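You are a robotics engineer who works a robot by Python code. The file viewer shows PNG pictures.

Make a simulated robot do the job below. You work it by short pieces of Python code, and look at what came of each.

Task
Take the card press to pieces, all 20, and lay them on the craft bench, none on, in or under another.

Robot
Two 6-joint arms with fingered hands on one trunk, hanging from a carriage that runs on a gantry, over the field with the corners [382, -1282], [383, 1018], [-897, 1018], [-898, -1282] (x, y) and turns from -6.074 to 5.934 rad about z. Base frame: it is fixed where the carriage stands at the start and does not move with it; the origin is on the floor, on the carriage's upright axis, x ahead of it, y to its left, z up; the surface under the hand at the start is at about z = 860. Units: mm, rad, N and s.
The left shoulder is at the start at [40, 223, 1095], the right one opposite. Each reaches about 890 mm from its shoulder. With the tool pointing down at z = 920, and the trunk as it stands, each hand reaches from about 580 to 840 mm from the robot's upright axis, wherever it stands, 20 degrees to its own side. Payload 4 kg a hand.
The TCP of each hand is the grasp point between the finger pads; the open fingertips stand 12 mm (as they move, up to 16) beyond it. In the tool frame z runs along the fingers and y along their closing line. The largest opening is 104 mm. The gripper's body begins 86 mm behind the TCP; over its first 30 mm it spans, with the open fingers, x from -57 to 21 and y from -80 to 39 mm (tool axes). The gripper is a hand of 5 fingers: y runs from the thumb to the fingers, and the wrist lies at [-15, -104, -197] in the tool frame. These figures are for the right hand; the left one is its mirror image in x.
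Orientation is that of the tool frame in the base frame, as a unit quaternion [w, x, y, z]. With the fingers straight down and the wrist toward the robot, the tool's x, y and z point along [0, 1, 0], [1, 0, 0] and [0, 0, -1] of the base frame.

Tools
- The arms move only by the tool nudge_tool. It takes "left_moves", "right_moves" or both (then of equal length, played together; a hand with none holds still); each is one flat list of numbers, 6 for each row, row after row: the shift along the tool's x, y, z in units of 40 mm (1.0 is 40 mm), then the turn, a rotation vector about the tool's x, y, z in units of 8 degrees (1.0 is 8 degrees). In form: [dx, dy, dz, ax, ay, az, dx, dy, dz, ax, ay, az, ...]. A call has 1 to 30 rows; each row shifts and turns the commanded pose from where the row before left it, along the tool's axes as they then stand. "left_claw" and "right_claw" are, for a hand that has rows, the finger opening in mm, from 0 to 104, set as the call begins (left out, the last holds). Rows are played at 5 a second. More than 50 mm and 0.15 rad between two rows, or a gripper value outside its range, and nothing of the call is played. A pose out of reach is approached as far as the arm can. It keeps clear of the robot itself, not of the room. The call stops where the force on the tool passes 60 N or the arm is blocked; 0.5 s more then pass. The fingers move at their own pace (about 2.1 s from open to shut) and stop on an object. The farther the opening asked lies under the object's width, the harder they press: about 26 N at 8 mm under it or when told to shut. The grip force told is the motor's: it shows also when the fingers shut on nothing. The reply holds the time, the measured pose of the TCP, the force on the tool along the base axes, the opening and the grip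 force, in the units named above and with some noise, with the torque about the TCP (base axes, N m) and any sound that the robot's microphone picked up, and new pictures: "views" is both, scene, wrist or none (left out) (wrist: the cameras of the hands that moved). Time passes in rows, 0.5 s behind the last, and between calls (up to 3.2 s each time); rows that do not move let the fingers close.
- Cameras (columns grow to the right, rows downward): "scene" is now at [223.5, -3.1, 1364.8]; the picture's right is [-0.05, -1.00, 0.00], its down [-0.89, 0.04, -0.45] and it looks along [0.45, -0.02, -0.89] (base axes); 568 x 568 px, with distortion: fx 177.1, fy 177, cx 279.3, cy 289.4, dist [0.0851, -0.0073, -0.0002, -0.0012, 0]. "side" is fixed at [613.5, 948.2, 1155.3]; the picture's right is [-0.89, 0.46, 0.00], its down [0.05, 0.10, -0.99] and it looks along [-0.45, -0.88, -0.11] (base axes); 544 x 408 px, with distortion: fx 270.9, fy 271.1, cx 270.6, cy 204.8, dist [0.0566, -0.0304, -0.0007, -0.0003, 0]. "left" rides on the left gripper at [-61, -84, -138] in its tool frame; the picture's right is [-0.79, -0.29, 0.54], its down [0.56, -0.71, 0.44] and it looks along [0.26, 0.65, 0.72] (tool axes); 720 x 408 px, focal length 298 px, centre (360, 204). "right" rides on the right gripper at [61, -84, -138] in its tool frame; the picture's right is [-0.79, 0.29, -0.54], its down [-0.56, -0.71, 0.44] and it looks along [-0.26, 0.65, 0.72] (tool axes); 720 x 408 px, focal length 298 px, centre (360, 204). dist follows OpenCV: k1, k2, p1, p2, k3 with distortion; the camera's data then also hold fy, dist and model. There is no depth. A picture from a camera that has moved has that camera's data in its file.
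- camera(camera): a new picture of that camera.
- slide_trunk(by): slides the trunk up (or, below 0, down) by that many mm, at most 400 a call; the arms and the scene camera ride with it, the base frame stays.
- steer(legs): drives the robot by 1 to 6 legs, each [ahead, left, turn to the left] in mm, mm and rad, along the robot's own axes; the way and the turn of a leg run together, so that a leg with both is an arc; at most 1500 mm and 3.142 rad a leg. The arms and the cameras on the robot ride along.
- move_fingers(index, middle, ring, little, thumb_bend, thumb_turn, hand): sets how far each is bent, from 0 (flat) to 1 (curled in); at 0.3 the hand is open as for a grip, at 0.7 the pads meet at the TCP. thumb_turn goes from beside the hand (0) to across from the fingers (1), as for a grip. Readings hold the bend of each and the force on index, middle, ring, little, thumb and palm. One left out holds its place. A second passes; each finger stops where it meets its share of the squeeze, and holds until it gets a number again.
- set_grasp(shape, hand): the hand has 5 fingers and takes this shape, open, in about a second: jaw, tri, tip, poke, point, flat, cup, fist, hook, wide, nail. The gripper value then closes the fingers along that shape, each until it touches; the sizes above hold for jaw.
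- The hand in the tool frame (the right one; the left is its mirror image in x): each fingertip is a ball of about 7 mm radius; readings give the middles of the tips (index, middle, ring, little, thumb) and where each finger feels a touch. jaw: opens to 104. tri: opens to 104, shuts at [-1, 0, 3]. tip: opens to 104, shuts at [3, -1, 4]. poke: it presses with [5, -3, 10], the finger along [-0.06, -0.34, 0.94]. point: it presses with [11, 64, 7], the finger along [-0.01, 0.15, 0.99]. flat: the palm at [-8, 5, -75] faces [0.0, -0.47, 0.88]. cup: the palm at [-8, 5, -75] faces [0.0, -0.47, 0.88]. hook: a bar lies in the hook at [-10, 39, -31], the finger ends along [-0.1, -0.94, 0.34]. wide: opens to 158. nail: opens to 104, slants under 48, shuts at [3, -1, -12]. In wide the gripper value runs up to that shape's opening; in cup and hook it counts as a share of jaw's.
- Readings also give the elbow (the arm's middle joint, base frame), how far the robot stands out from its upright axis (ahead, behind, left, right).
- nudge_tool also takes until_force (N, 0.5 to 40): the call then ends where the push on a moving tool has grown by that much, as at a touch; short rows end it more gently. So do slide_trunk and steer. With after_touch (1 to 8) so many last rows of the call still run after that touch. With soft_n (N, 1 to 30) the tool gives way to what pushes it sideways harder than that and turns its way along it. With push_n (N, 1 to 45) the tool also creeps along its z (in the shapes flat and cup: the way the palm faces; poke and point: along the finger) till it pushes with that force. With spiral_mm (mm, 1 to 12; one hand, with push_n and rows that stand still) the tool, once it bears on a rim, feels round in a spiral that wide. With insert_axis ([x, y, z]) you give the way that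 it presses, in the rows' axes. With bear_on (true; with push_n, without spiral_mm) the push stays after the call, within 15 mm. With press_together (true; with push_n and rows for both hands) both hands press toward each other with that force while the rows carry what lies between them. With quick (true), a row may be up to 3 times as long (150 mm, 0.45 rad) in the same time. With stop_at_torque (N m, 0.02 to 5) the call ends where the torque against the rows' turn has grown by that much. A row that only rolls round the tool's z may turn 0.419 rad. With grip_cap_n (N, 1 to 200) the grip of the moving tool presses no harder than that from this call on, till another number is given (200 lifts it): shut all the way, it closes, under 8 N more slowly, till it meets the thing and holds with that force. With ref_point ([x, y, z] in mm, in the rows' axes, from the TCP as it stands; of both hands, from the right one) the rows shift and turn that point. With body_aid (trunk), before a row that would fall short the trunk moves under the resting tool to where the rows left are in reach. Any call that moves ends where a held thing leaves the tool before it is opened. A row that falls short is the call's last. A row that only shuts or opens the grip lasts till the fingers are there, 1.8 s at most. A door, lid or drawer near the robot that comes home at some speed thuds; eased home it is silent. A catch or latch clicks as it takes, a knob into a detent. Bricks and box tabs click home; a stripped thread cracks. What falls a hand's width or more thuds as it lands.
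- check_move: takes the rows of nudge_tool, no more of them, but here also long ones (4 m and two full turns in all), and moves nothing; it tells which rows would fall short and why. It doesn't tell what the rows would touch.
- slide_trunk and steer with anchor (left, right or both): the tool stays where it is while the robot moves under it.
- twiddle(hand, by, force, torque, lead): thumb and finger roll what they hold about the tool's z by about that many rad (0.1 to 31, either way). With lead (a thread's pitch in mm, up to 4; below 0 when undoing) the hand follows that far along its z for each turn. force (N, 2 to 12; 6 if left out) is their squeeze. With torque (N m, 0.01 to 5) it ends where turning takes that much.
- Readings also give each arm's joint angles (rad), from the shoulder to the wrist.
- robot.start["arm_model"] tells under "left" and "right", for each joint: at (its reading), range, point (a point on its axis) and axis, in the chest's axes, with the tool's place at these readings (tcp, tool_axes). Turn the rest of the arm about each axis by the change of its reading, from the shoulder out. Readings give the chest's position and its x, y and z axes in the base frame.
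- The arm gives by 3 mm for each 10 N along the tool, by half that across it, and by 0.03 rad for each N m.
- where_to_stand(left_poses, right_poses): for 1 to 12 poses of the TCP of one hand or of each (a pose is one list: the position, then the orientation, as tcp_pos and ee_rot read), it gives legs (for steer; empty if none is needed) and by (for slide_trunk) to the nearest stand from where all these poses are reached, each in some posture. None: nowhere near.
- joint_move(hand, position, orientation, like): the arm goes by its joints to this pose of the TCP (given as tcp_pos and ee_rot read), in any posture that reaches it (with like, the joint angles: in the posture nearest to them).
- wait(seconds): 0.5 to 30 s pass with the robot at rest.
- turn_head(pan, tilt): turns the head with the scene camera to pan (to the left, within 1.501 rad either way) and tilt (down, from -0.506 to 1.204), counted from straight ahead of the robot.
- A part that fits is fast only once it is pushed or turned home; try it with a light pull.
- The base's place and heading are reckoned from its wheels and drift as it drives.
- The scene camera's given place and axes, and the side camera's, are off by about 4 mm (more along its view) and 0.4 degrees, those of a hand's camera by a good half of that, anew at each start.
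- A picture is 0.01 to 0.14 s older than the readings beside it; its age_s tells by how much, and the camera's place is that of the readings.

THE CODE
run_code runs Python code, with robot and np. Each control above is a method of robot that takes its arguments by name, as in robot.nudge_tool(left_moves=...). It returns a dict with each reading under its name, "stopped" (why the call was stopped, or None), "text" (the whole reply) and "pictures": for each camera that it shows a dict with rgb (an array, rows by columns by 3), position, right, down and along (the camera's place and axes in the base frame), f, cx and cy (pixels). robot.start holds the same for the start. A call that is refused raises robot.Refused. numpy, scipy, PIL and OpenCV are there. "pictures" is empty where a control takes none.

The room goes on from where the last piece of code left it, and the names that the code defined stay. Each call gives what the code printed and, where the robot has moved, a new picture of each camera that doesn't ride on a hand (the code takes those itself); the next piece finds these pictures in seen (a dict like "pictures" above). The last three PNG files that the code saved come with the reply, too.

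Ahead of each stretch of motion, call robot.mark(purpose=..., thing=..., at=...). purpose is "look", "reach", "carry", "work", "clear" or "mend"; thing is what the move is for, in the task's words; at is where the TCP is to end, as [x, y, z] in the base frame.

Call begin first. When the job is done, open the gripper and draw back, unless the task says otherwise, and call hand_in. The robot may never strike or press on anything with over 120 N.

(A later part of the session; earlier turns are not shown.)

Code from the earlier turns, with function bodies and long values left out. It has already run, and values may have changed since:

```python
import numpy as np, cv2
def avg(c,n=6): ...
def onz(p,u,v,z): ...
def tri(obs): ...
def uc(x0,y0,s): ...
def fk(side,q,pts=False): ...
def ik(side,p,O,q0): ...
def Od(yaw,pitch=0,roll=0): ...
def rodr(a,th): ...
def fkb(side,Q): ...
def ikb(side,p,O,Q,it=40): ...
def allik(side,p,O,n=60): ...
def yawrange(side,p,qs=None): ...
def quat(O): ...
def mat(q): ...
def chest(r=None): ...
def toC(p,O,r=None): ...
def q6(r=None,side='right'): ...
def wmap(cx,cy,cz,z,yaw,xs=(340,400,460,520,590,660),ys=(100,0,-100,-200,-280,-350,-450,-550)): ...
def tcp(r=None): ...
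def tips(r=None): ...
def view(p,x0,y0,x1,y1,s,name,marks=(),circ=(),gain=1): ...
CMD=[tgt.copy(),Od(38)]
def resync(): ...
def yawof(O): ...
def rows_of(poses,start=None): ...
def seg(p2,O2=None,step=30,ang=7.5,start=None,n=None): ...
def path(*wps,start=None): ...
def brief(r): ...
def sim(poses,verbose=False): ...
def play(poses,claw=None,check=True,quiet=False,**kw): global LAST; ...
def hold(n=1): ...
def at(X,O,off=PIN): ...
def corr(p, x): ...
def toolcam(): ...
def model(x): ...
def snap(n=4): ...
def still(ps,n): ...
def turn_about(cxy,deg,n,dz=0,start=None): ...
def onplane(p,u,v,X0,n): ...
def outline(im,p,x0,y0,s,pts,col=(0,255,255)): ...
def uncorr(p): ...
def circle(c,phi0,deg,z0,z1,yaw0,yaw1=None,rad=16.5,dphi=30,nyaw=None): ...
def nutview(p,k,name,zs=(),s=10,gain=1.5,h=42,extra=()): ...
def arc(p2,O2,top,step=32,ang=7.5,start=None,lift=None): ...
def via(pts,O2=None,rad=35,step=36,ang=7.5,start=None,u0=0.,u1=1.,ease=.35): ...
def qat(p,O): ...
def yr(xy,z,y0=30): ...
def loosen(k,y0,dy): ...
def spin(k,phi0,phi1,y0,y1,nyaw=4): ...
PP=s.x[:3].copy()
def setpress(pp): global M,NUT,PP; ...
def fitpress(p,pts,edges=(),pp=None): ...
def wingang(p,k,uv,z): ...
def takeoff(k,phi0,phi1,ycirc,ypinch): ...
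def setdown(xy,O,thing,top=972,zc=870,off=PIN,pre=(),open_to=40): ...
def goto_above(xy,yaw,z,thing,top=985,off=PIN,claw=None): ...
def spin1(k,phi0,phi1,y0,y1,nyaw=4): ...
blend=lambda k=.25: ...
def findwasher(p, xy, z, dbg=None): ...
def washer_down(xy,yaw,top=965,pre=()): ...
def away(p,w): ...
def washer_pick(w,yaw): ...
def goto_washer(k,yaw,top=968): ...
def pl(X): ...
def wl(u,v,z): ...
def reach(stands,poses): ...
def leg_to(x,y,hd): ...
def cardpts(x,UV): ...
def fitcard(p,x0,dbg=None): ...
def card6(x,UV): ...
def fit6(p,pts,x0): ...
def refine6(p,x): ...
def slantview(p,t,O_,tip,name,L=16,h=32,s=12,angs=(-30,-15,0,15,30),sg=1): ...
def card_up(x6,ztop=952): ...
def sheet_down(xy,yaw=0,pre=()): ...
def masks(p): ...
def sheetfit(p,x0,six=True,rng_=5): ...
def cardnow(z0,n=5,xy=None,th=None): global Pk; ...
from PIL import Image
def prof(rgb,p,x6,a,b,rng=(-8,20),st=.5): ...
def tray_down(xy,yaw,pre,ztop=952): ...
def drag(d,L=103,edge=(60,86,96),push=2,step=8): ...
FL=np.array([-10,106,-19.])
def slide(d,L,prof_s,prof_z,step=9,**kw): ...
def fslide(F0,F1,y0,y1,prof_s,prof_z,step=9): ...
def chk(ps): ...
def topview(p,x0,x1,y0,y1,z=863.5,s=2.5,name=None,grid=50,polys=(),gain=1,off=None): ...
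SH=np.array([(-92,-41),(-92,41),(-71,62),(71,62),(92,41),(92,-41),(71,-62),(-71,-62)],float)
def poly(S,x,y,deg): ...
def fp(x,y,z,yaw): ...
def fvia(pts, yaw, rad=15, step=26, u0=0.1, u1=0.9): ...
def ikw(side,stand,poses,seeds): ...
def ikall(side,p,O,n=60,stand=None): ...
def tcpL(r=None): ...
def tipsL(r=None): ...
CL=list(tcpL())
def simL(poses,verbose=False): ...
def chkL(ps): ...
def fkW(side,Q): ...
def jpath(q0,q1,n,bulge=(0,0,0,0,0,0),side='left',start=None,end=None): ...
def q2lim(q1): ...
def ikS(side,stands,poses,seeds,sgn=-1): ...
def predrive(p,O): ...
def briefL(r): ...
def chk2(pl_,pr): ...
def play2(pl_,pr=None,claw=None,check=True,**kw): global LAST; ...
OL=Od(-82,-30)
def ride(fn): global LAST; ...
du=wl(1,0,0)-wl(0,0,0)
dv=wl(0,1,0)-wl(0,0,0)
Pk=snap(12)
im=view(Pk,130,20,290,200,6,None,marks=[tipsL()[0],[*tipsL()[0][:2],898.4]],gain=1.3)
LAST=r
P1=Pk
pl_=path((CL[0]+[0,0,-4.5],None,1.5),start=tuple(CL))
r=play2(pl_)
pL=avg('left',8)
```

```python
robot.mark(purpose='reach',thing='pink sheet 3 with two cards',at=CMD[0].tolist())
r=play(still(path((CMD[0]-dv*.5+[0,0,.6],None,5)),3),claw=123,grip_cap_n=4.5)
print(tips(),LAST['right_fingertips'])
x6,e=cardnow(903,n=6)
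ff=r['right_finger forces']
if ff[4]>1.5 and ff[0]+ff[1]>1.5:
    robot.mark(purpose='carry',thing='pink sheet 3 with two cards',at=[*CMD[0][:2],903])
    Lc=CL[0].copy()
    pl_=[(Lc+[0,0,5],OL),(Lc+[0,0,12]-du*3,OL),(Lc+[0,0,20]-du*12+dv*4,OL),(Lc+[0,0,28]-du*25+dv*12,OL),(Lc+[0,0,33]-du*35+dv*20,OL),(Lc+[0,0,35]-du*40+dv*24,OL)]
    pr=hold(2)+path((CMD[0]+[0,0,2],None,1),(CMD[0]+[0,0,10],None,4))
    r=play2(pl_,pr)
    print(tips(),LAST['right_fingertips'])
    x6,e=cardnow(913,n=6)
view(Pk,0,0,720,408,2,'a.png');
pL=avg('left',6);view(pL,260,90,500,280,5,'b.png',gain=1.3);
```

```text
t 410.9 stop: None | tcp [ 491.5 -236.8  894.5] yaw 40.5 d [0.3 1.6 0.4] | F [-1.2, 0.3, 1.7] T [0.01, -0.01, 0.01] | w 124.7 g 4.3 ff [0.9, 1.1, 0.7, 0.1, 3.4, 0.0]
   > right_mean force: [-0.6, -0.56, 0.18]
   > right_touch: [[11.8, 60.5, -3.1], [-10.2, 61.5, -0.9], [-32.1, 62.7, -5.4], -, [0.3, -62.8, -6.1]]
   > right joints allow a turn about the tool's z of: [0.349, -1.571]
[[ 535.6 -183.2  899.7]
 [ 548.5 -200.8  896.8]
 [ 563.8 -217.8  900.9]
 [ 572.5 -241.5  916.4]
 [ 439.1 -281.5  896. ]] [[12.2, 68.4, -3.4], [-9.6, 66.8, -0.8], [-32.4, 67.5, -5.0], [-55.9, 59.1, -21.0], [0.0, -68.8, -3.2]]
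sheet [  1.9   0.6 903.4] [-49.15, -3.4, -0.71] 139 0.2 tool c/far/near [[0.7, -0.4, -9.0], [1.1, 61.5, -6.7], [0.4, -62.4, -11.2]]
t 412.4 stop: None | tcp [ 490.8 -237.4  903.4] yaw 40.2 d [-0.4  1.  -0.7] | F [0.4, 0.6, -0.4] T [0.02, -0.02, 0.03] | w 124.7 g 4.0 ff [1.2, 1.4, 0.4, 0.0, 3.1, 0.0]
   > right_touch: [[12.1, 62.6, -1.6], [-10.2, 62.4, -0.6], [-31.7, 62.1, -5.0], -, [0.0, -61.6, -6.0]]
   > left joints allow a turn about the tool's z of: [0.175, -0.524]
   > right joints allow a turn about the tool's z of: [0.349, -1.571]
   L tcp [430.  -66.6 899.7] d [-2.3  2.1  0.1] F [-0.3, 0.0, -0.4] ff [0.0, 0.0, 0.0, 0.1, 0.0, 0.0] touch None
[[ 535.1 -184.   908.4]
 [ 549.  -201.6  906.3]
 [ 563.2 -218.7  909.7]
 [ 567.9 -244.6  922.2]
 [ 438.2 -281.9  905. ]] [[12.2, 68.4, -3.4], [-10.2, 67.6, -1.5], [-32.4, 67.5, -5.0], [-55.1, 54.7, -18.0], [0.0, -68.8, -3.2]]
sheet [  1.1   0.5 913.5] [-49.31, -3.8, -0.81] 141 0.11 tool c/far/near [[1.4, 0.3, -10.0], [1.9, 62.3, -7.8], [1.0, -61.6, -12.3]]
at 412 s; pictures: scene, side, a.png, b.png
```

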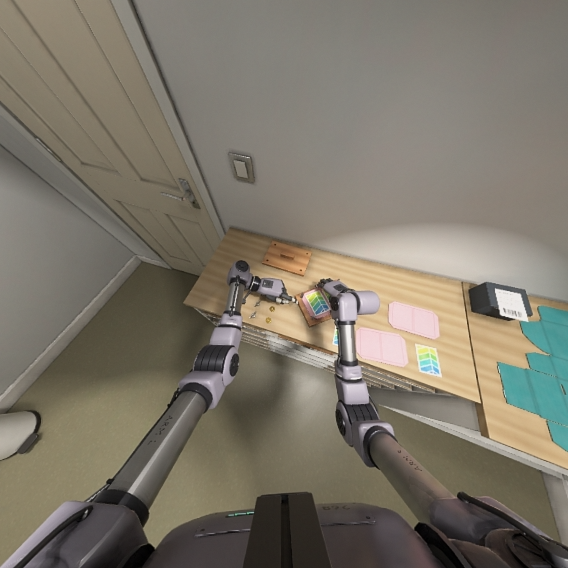

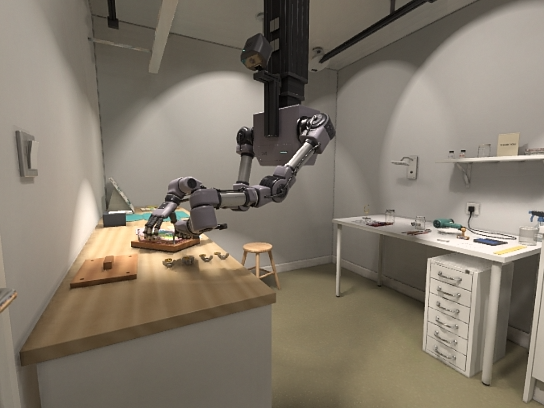

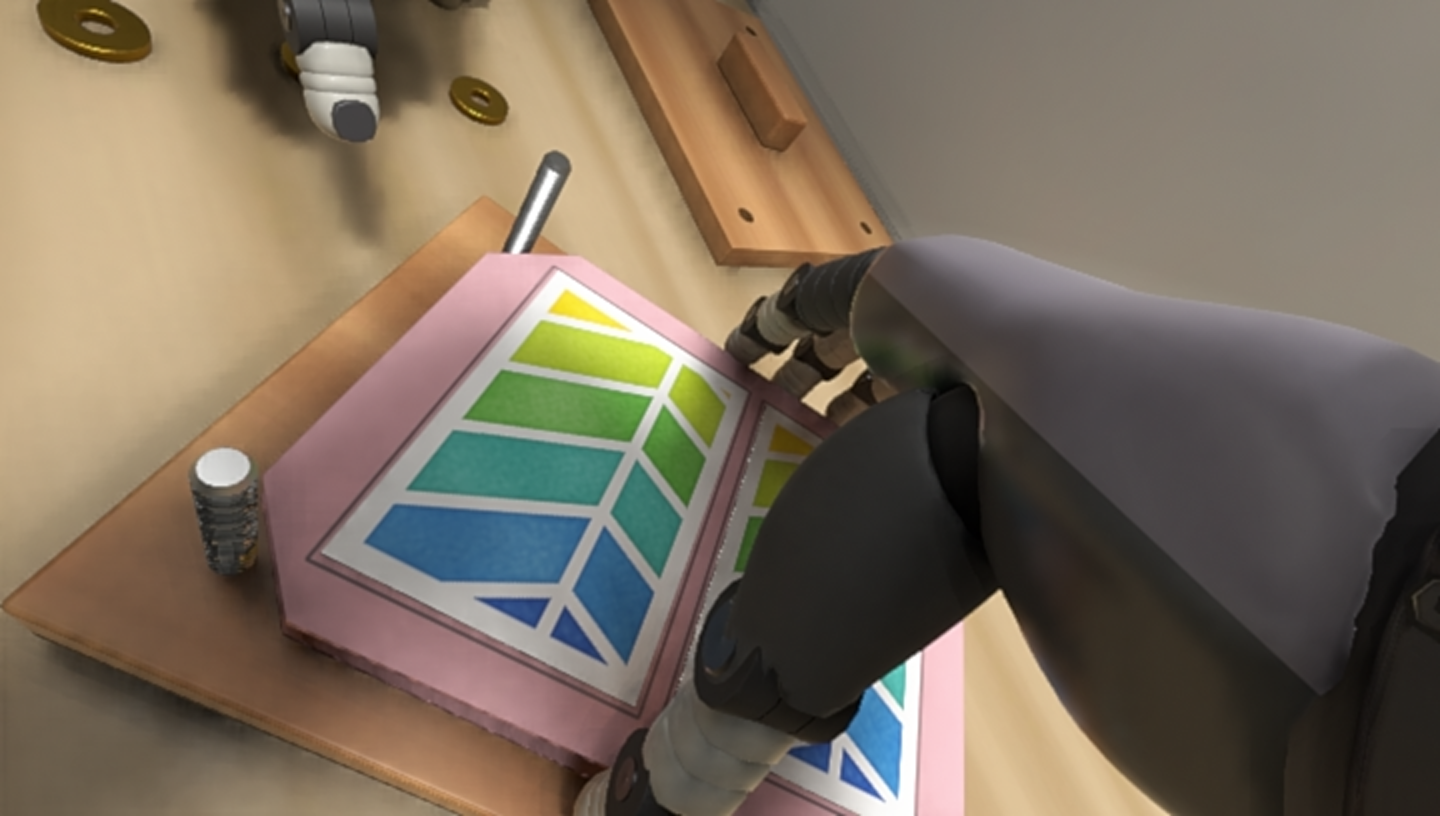

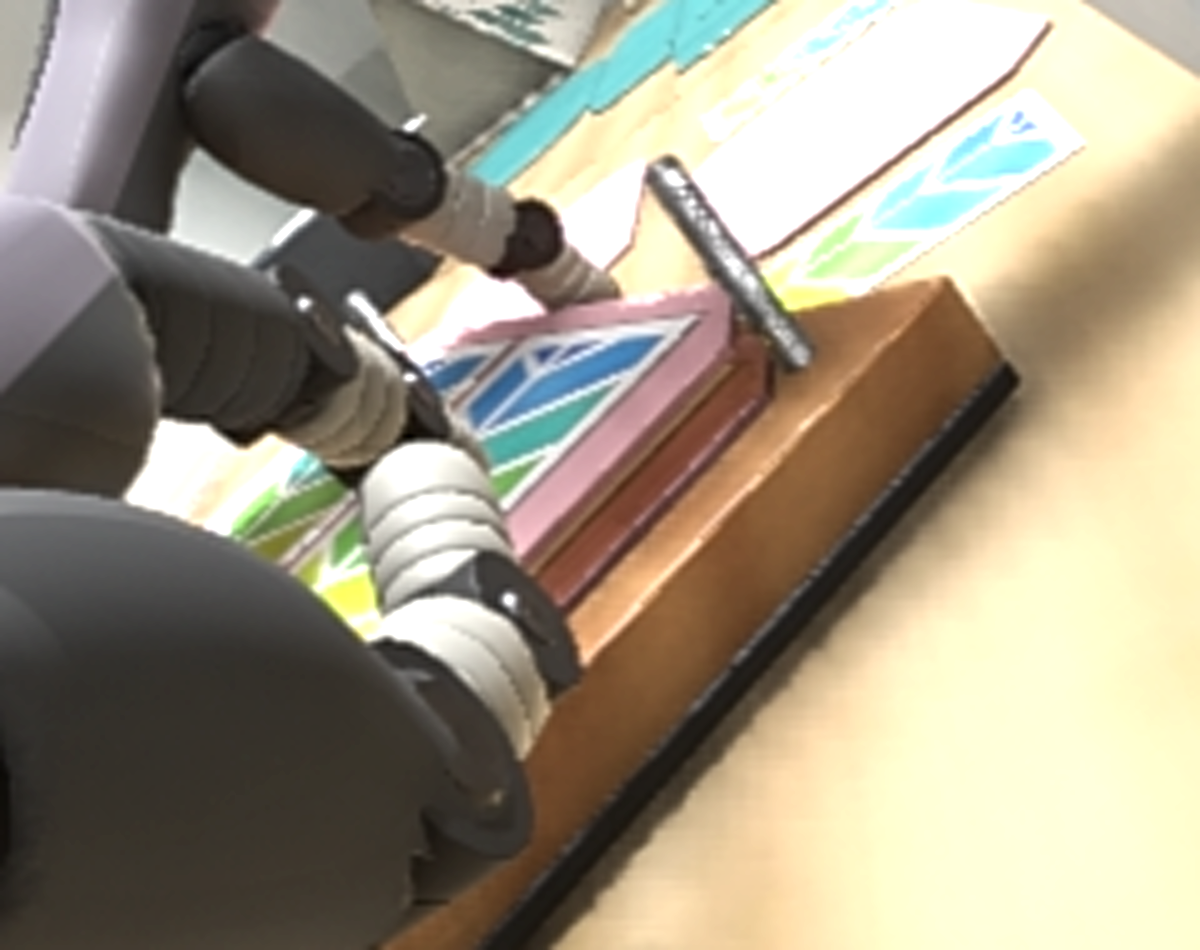

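```python
setpress([*wl(1.8,-.7,0)[:2],PP[2]])
def tray_plan(x6,xy,O,pre,ztop=954,step=26):
    u,v,_=pl(x6[:3]);d=wl(-u,-v,0)-wl(0,0,0);p0=CMD[0]+d*[1,1,0]
    a=path((p0+[0,0,7],None,7),([*p0[:2],ztop-6],None,11))
    b=via([[*p0[:2],ztop],*pre,[*xy,878]],O,rad=55,step=step,ang=5,u0=.05,u1=.85,ease=.6,start=a[-1])
    B4=np.array([wl(a_,b_,936) for a_ in(-88,88) for b_ in(-54,54)])
    for p,O_ in b:
        t=(B4-p)@O_;print(p.round().astype(int).tolist(),round(np.maximum(np.abs(t[:,0])-92,np.abs(t[:,1])-80).min()),end='; ')
    print(len(a+b),sim(a+b),chk(a+b))
    return a+b
O3=Od(0,-2,3.8)
ps=tray_plan(x6,(692,-583),O3,[[610,-420,958],[692,-583,915]])
```

```text
[494, -245, 952] -13; [499, -252, 953] -21; [505, -261, 954] -30; [512, -272, 955] -33; [521, -286, 955] -35; [532, -302, 955] -37; [545, -321, 956] -37; [559, -343, 956] -34; [575, -366, 957] -28; [591, -392, 957] -13; [607, -418, 955] 13; [622, -445, 951] 38; [636, -472, 944] 61; [648, -496, 938] 81; [660, -519, 932] 98; [670, -539, 927] 112; [678, -555, 921] 124; [685, -568, 913] 138; [689, -577, 904] 147; [691, -582, 895] 152; [692, -583, 886] 154; [692, -583, 878] 155; 28 (np.float64(0.32843516788326477), np.float64(57.26119301714557), np.float64(4.591561625284684e-13)) every row is in reach
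at 412 s; pictures: scene, side
```

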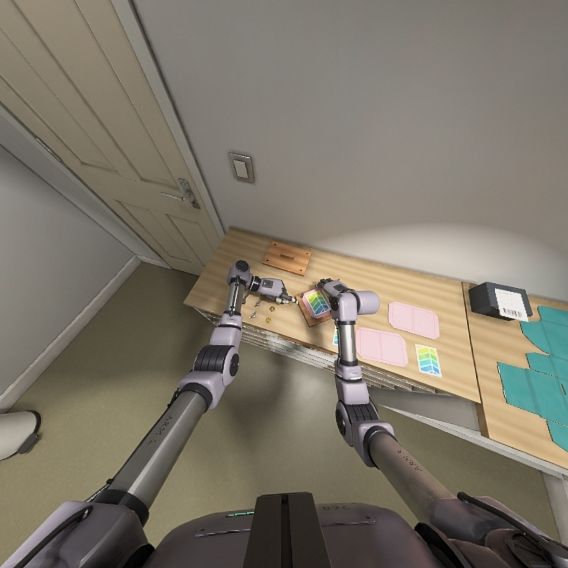

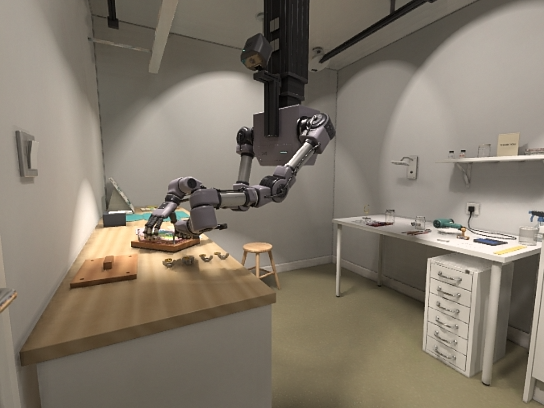

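```python
ps=tray_plan(x6,(692,-583),O3,[[610,-420,958],[692,-583,915]],ztop=958)
ps=ps+[(np.array([692,-583,873.]),O3)]
robot.mark(purpose='carry',thing='pink sheet 3 with two cards',at=[692,-583,867])
r=play(ps);blend()
if not r['stopped']:
    r=play(path(([692,-583,861],O3,1.5)),until_force=2.0)
    print('down at',tips()[[0,1,2,4],2])
x6,e=cardnow(874,xy=(692,-583),th=np.radians(-90))
view(Pk,0,0,720,408,2,'a.png');
```

```text
[494, -245, 956] -13; [499, -252, 957] -21; [505, -261, 958] -30; [512, -272, 958] -33; [521, -286, 958] -35; [532, -302, 958] -37; [545, -321, 958] -37; [559, -343, 958] -34; [575, -366, 958] -28; [591, -392, 958] -13; [607, -418, 955] 13; [622, -445, 951] 38; [636, -472, 944] 61; [648, -496, 938] 81; [660, -519, 932] 98; [670, -539, 927] 112; [678, -555, 921] 124; [685, -568, 913] 138; [689, -577, 904] 147; [691, -582, 895] 152; [692, -583, 886] 154; [692, -583, 878] 155; 28 (np.float64(0.32780326617710015), np.float64(57.26119301714551), np.float64(3.9291099545277493e-13)) every row is in reach
t 418.7 stop: None | tcp [ 690.6 -580.9  869.8] yaw -0.3 d [-1.4  2.1 -3.2] | F [0.1, 0.0, -0.1] T [0.01, 0.03, 0.01] | w 124.1 g 3.2 ff [0.5, 0.8, 0.7, 0.0, 2.0, 0.0]
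   > right_touch: [[13.0, 62.2, -0.7], [-10.0, 62.4, -0.9], [-32.3, 61.9, -5.8], -, [0.2, -61.3, -6.6]]
   > right joints allow a turn about the tool's z of: [1.047, -0.349]
t 420.2 stop: stopped in row 5 (right hand): the force on the tool changed by as much as was asked; the commanded pose now lies on the row's line, as far along as the tool got | tcp [ 691.7 -580.8  865.2] yaw -0.3 d [-0.3  2.2  4.2] | F [0.1, 0.2, 0.8] T [-0.02, -0.03, 0.01] | w 121.8 g 1.2 ff [0.0, 1.9, 0.3, 0.1, 1.2, 0.0]
   > right_touch: [-, [-12.8, 66.2, 3.3], [-32.0, 62.2, -5.5], -, [-0.7, -62.1, -7.4]]
   > right joints allow a turn about the tool's z of: [1.047, -0.349]
   > stopped in row 5 (right hand): the force on the tool changed by as much as was asked; the commanded pose now lies on the row's line, as far along as the tool got
down at [871.  865.7 869.1 868.8]
sheet [ 691.5 -581.9  873.6] [-89.64, -3.83, -1.72] 140 0.15 tool c/far/near [[-0.6, -0.0, -8.4], [-0.2, 61.9, -5.1], [-0.9, -61.9, -11.8]]
at 420 s; pictures: scene, side, a.png
```

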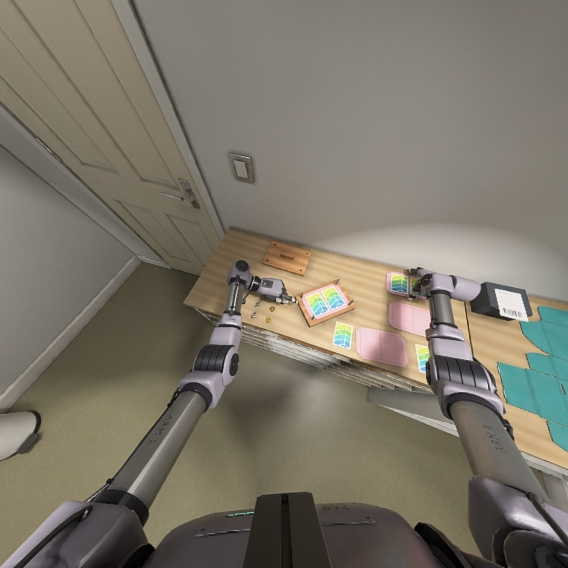

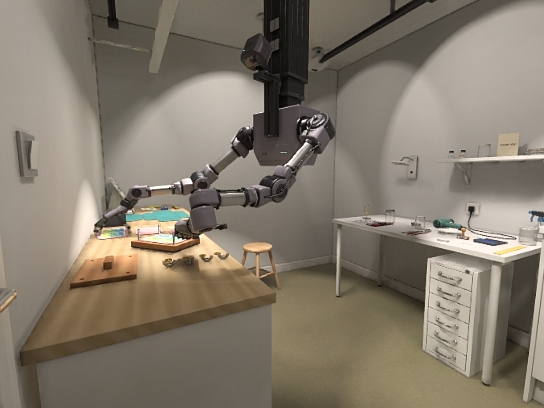

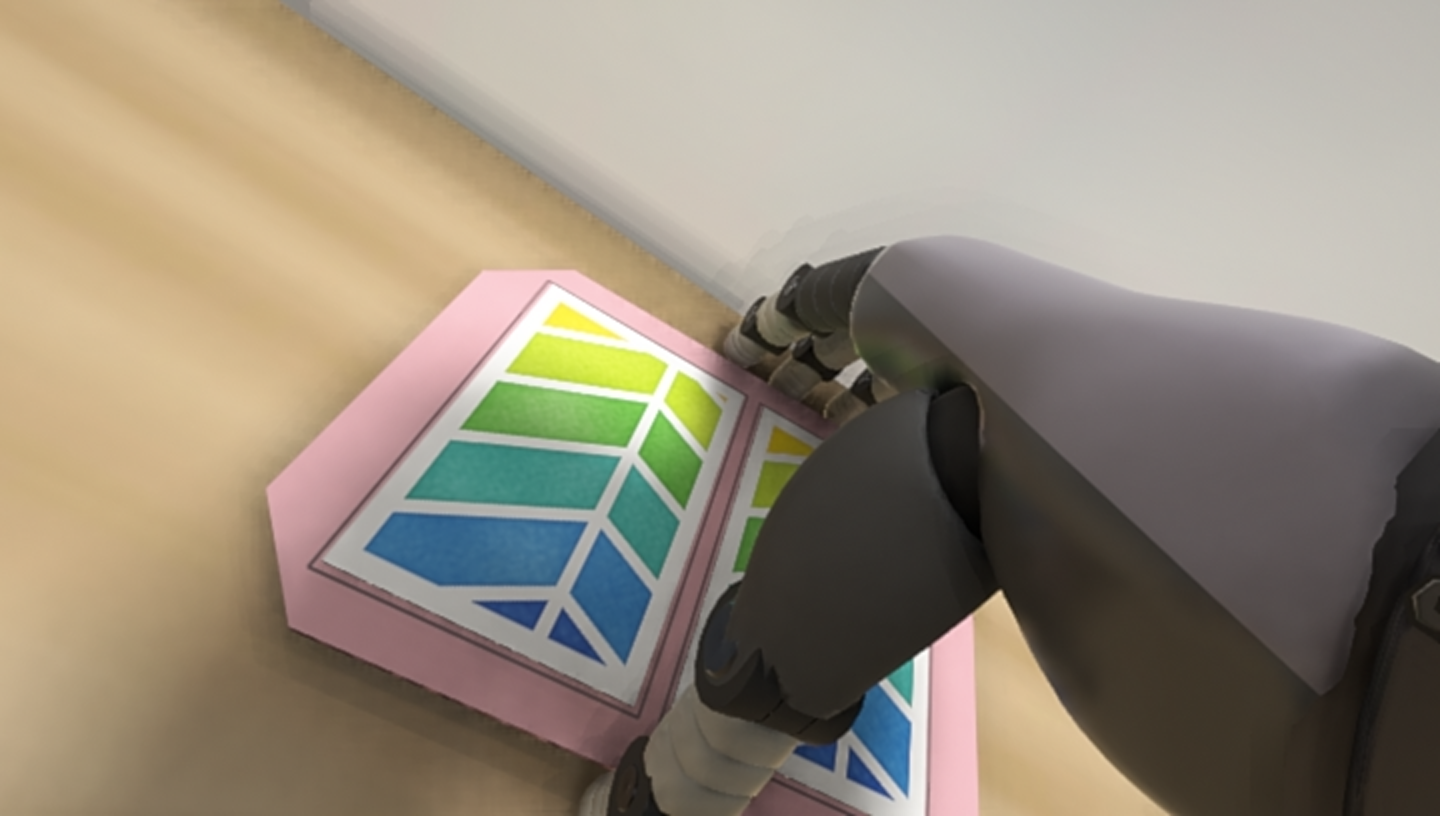

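```python
robot.mark(purpose='clear',thing='pink sheet 3',at=[692,-581,888])
p0=CMD[0].copy()
r=play(hold(2)+path((p0+[0,0,10],None,5),(p0+[-2,0,22],None,12)),claw=138)
x6,e=cardnow(867.5,xy=(691.5,-582),th=np.radians(-90))
cR=card6(x6,[(39,0)])[0];cLft=card6(x6,[(-39,0)])[0];print(cR,cLft)
view(Pk,0,0,720,408,2,'a.png');
h=fp(cR[0]+2,cR[1]+2,902,-20)
a=via([h[0]+[30,0,4],h[0]],h[1],rad=20,step=20,ang=5)
b=[fp(cR[0]+2,cR[1]+2,869,-20),fp(cR[0]+2,cR[1]-110,866,-20)]
c=chk(a+b);print(c,sim(a+b))
if c.startswith('every'):
    robot.mark(purpose='reach',thing='right card on sheet 3',at=b[0][0].tolist())
    r=play(a)
    r=robot.set_grasp(shape='flat',hand='right');LAST=r
    r=play(path(fp(cR[0]+2,cR[1]+2,877,-20)+(12,),fp(cR[0]+2,cR[1]+2,873.5,-20)+(4,),fp(cR[0]+2,cR[1]+2,870.5,-20)+(1.6,)))
    print(tips(),LAST['right_fingertips'])
    ps=avg('scene',8); topview(ps,480,820,-820,-330,name='c.png',polys=[poly(SH,533,-600,-90),poly(SH,*x6[:2],np.degrees(x6[3]))]);
```

```text
t 422.7 stop: None | tcp [ 688.3 -580.9  887.8] yaw -0.3 d [-1.4 -0.1  0.6] | F [1.2, 0.2, -0.6] T [0.01, -0.04, -0.04] | w 137.2 g 0.0 ff [0.0, 0.0, 0.0, 0.0, 0.0, 0.0]
   > right joints allow a turn about the tool's z of: [1.222, -0.524]
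sheet [ 691.6 -581.3  867.1] [-89.99, 0.06, -0.81] 146 0.1 tool c/far/near [[-1.8, 2.8, 20.7], [-1.7, 64.8, 23.0], [-2.0, -59.1, 18.4]]
[ 691.6 -620.3  867. ] [ 691.6 -542.3  867.1]
every row is in reach (np.float64(0.8896859564747235), np.float64(69.39920020709755), np.float64(5.859762843525797e-13))
t 424.4 stop: None | tcp [ 594.2 -573.3  883.5] yaw -19.8 d [-3.2 -0.6  0.5] | F [0.6, -0.5, 0.2] T [0.02, 0.01, 0.0] | w 137.2 g 0.1 ff [0.0, 0.0, 0.0, 0.0, 0.0, 0.0]
   > right joints allow a turn about the tool's z of: [1.745, -1.745]
t 426.8 stop: None | tcp [ 596.2 -572.7  853.3] yaw -19.8 d [-1.2 -0.   1.8] | F [0.6, -0.3, -0.8] T [-0.03, 0.0, -0.02] | w 0.0 g 0.1 ff [0.0, 0.0, 0.1, 0.0, 0.0, 0.0]
   > right joints allow a turn about the tool's z of: [1.571, -1.571]
[[ 691.5 -591.1  878.7]
 [ 692.9 -618.6  873. ]
 [ 675.3 -637.6  877.9]
 [ 644.4 -652.4  886.4]
 [ 663.  -553.5  900.2]] [[15.0, 96.0, -25.1], [-10.4, 106.6, -19.4], [-34.3, 96.5, -24.3], [-58.7, 72.4, -32.9], [40.7, 56.5, -46.7]]
at 427 s; pictures: scene, side, a.png, c.png
```

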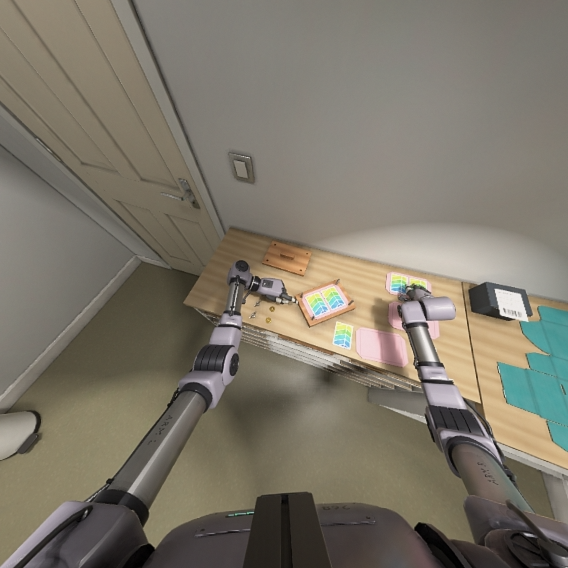

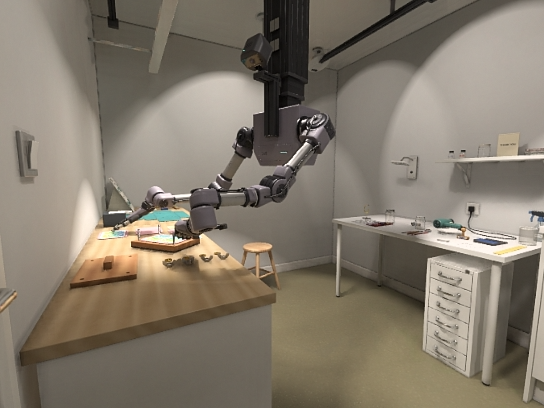

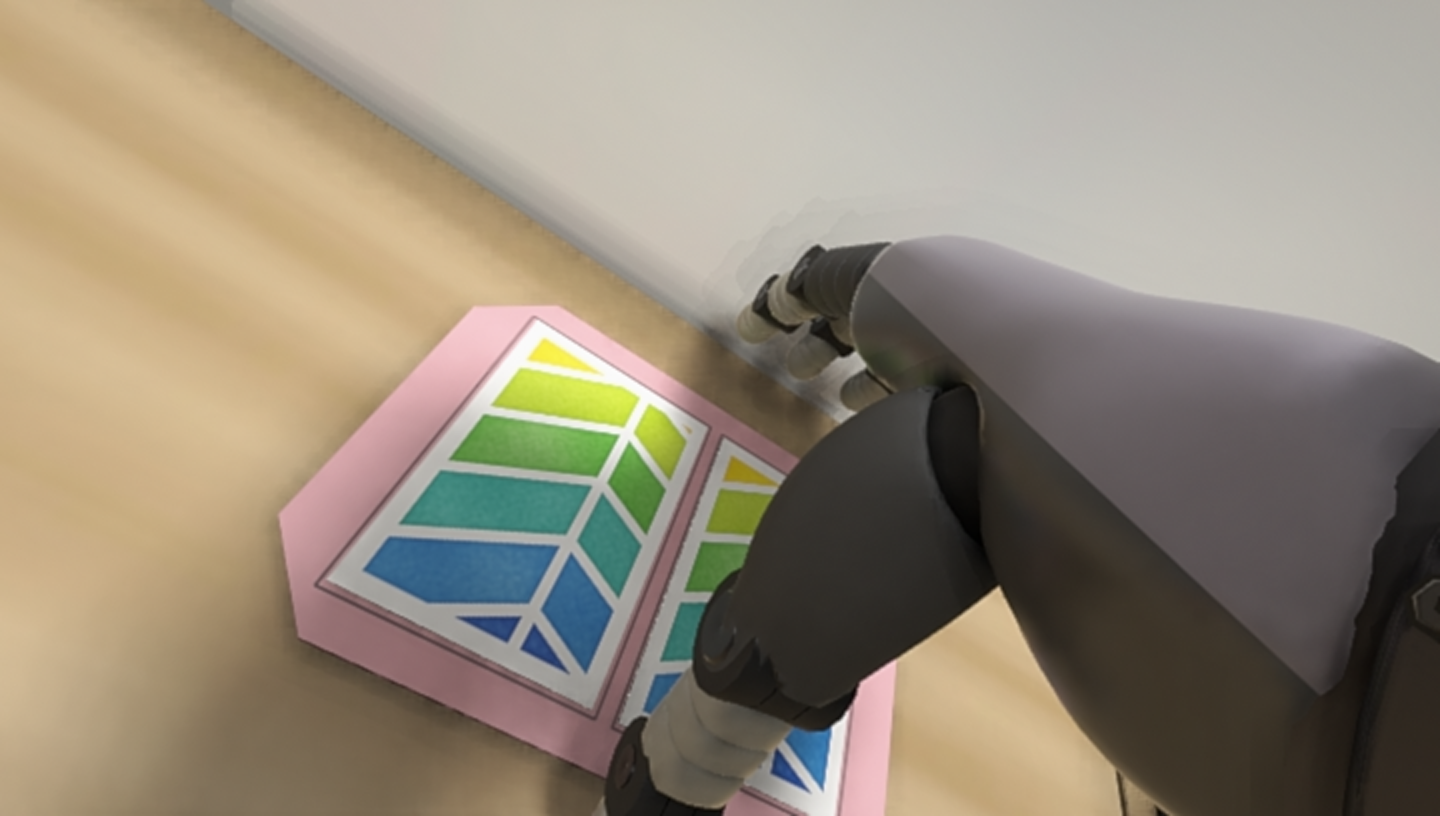

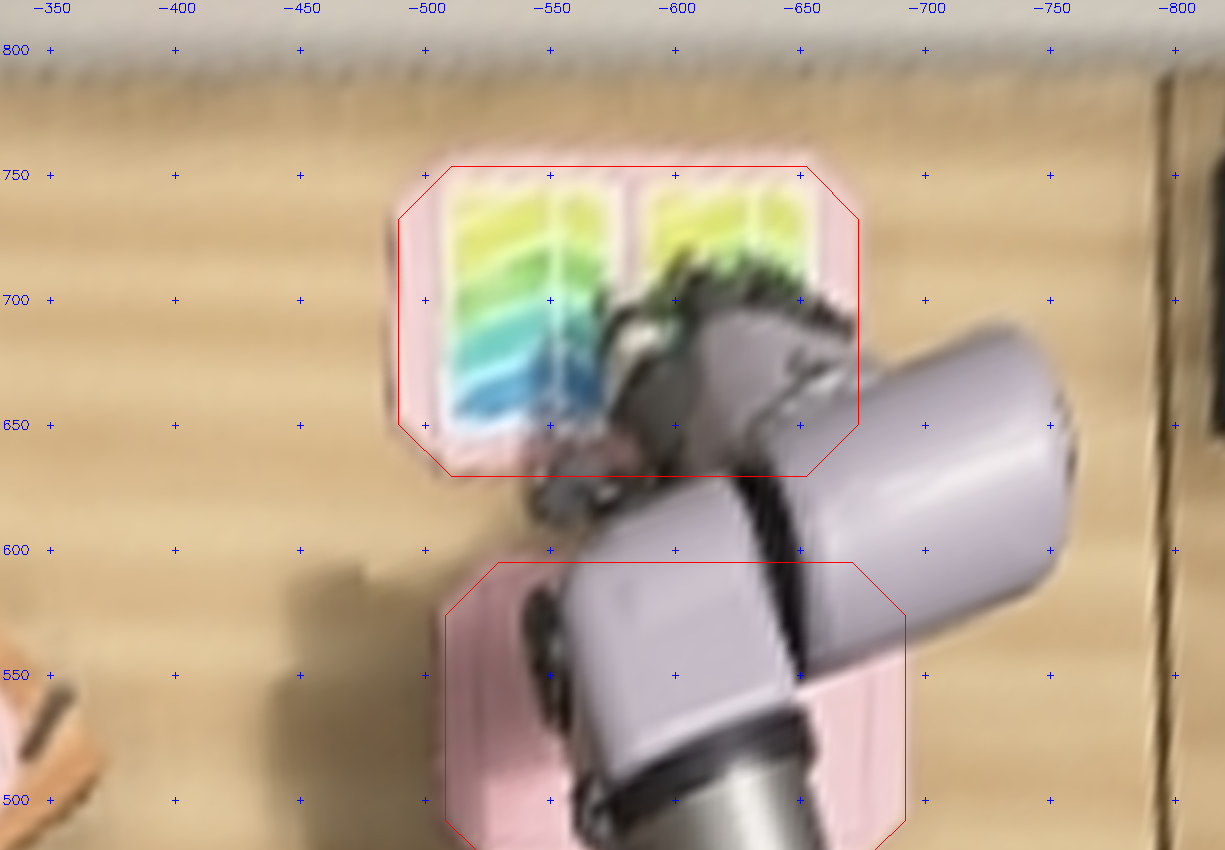

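```python
def fnow(): return CMD[0]+CMD[1]@FL
def press(dz,target=2.1):
    r=play(path((CMD[0]+[0,0,dz],None,2.2)),quiet=True)
    for k in range(2):
        f=sum(r['right_finger forces'][:3]);print('  pad',f,tips()[1])
        if f>.45: return -(target-f)/1.0
        r=play(path((CMD[0]+[0,0,-2],None,2.2)),quiet=True)
    f=sum(r['right_finger forces'][:3]);print('  pad',f,tips()[1]);return -(target-f)/1.0
def fpath(pts,yaw1,dz0,prof_s,prof_z,step=9,rad=30,s0=0):
    F0=fnow();y0=yawof(CMD[1])
    d=via([[*q,F0[2]] for q in pts],None,rad=rad,step=1,ease=0,start=(F0,CMD[1]));B=np.array([F0]+[p for p,_ in d])
    L=np.r_[0,np.cumsum(np.linalg.norm(np.diff(B,axis=0),axis=1))];T=L[-1]
    S=[.5,3.5,9.5]
    while S[-1]<T-3.5-step*.6: S.append(S[-1]+(step if S[-1]<prof_s[-1]+5 else step*1.5))
    S=np.array(S);S[3:]=9.5+(S[3:]-9.5)*(T-3.5-9.5)/(S[-1]-9.5);S=np.r_[S,T]
    out=[]
    for s in S:
        O=Od(y0+(yaw1-y0)*max(0,s-s0)/(T-s0),0);X=np.array([np.interp(s,L,B[:,i]) for i in range(3)])+[0,0,dz0+np.interp(s,prof_s,prof_z)]
        out.append((at(X,O,FL),O))
    return out
PS=[0,56,66,76,90,97];PZ=[0,0,-.7,-1.1,-1.6,-3]
dz=press(-4.2)
F0=fnow();b=fpath([(F0[0],F0[1]-108)],-20,dz,PS,PZ);c=chk(b);print(c,dz)
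robot.mark(purpose='carry',thing='right card of sheet 3',at=b[-1][0].tolist())
r=play(b);print(tips()[1])
Pk=snap(4);view(Pk,0,0,720,408,2,'a.png');
ps=avg('scene',8); topview(ps,480,820,-820,-330,name='c.png',polys=[poly(SH,533,-600,-90),poly(SH,*x6[:2],np.degrees(x6[3]))]);
```

```text
pad 1.0 [ 693.7 -619.9  869.4]
every row is in reach -1.1
t 431.0 stop: None | tcp [ 596.3 -680.1  845.8] yaw -19.5 d [-1.1  0.6  2.6] | F [0.0, 0.4, 3.4] T [-0.16, -0.26, 0.14] | w 0.0 g 0.2 ff [0.0, 3.0, 0.0, 0.1, 0.1, 0.1]
   > right_touch: [-, [-10.1, 106.3, -14.4], -, -, -]
   > right joints allow a turn about the tool's z of: [1.396, -1.047]
[ 693.  -725.5  866.6]
at 431 s; pictures: scene, side, a.png, c.png
```

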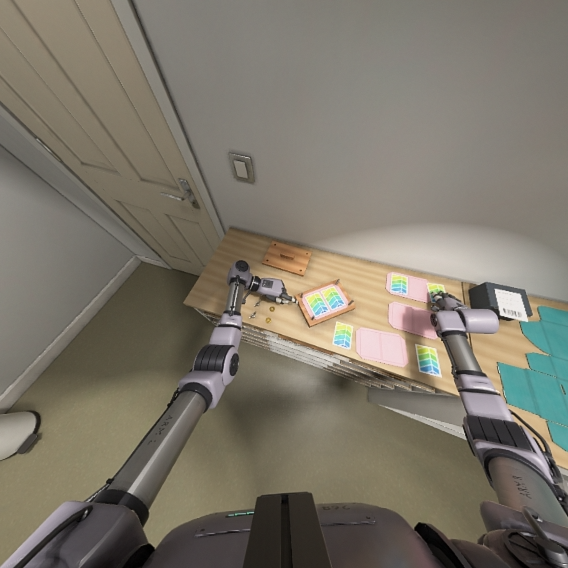

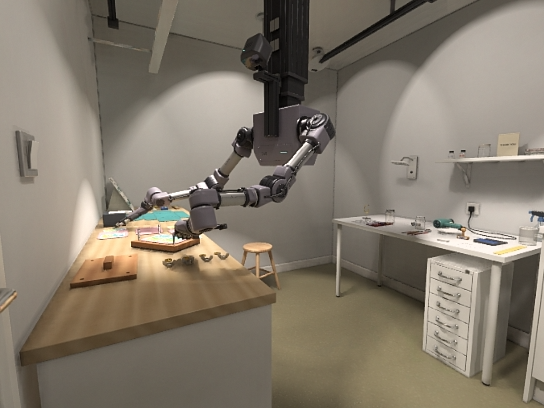

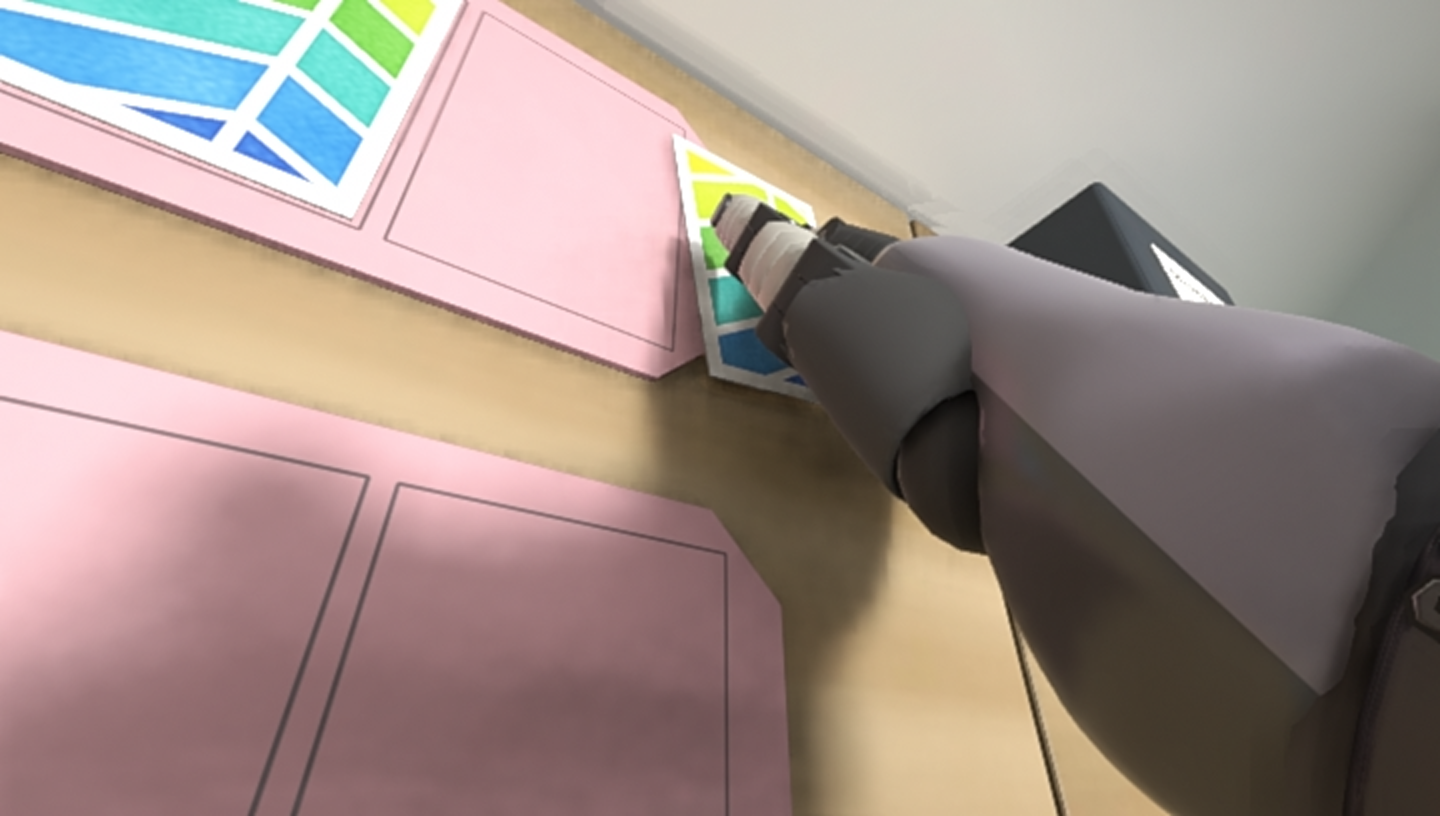

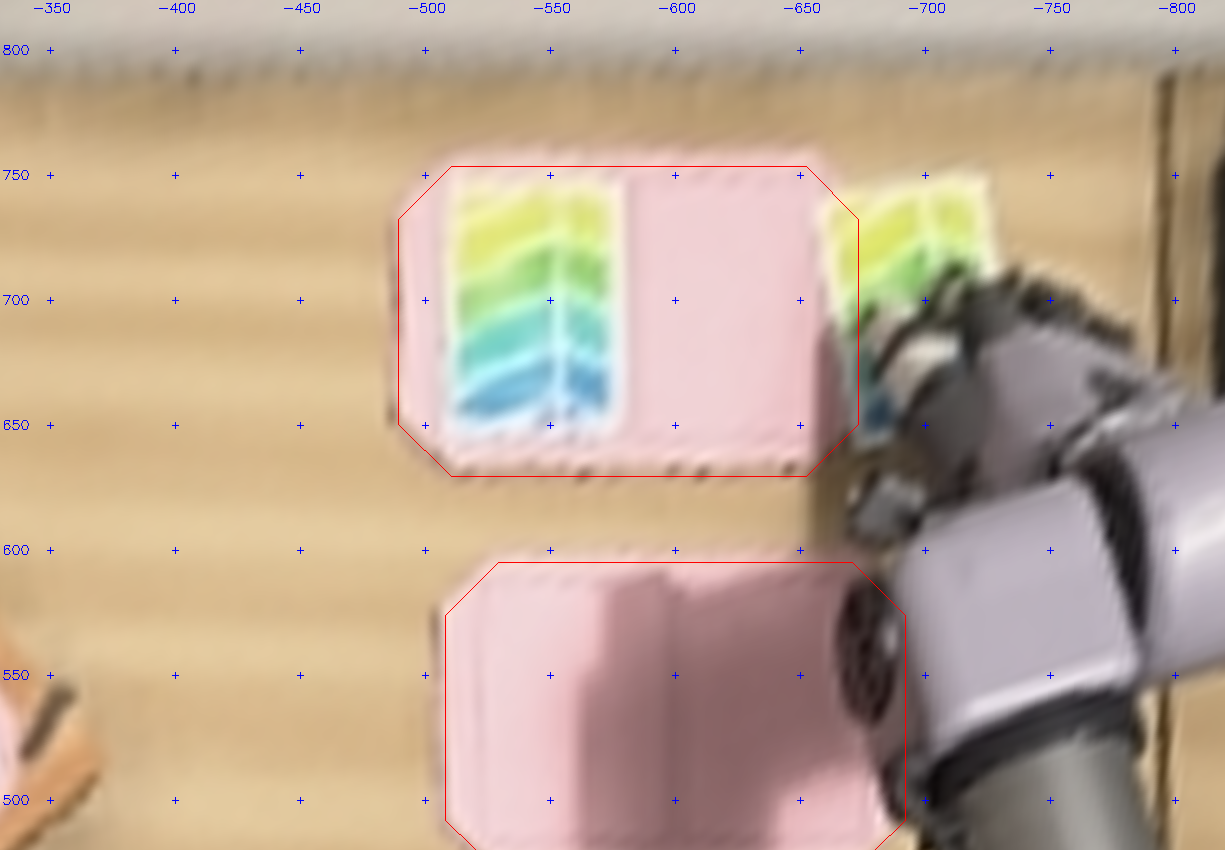

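```python
F0=fnow();b=fpath([(F0[0],F0[1]-32)],-20,1.0,[0,40],[0,-.3],step=6)
r=play(b);print(tips()[1])
Pk=snap(4);view(Pk,0,0,720,408,2,'a.png');
ps=avg('scene',8); topview(ps,480,820,-820,-330,name='c.png',polys=[poly(SH,533,-600,-90),poly(SH,*x6[:2],np.degrees(x6[3]))]);
```

```text
t 432.8 stop: None | tcp [ 598.1 -712.8  845.5] yaw -19.5 d [ 0.7 -0.1  1.5] | F [0.3, 1.0, 2.8] T [-0.15, -0.26, 0.08] | w 0.0 g 0.0 ff [0.1, 2.7, 0.1, 0.0, 0.1, 0.1]
   > right_touch: [-, [-9.9, 105.7, -13.9], -, -, -]
   > right joints allow a turn about the tool's z of: [1.222, -0.873]
[ 694.9 -757.   865.6]
at 433 s; pictures: scene, side, a.png, c.png
```

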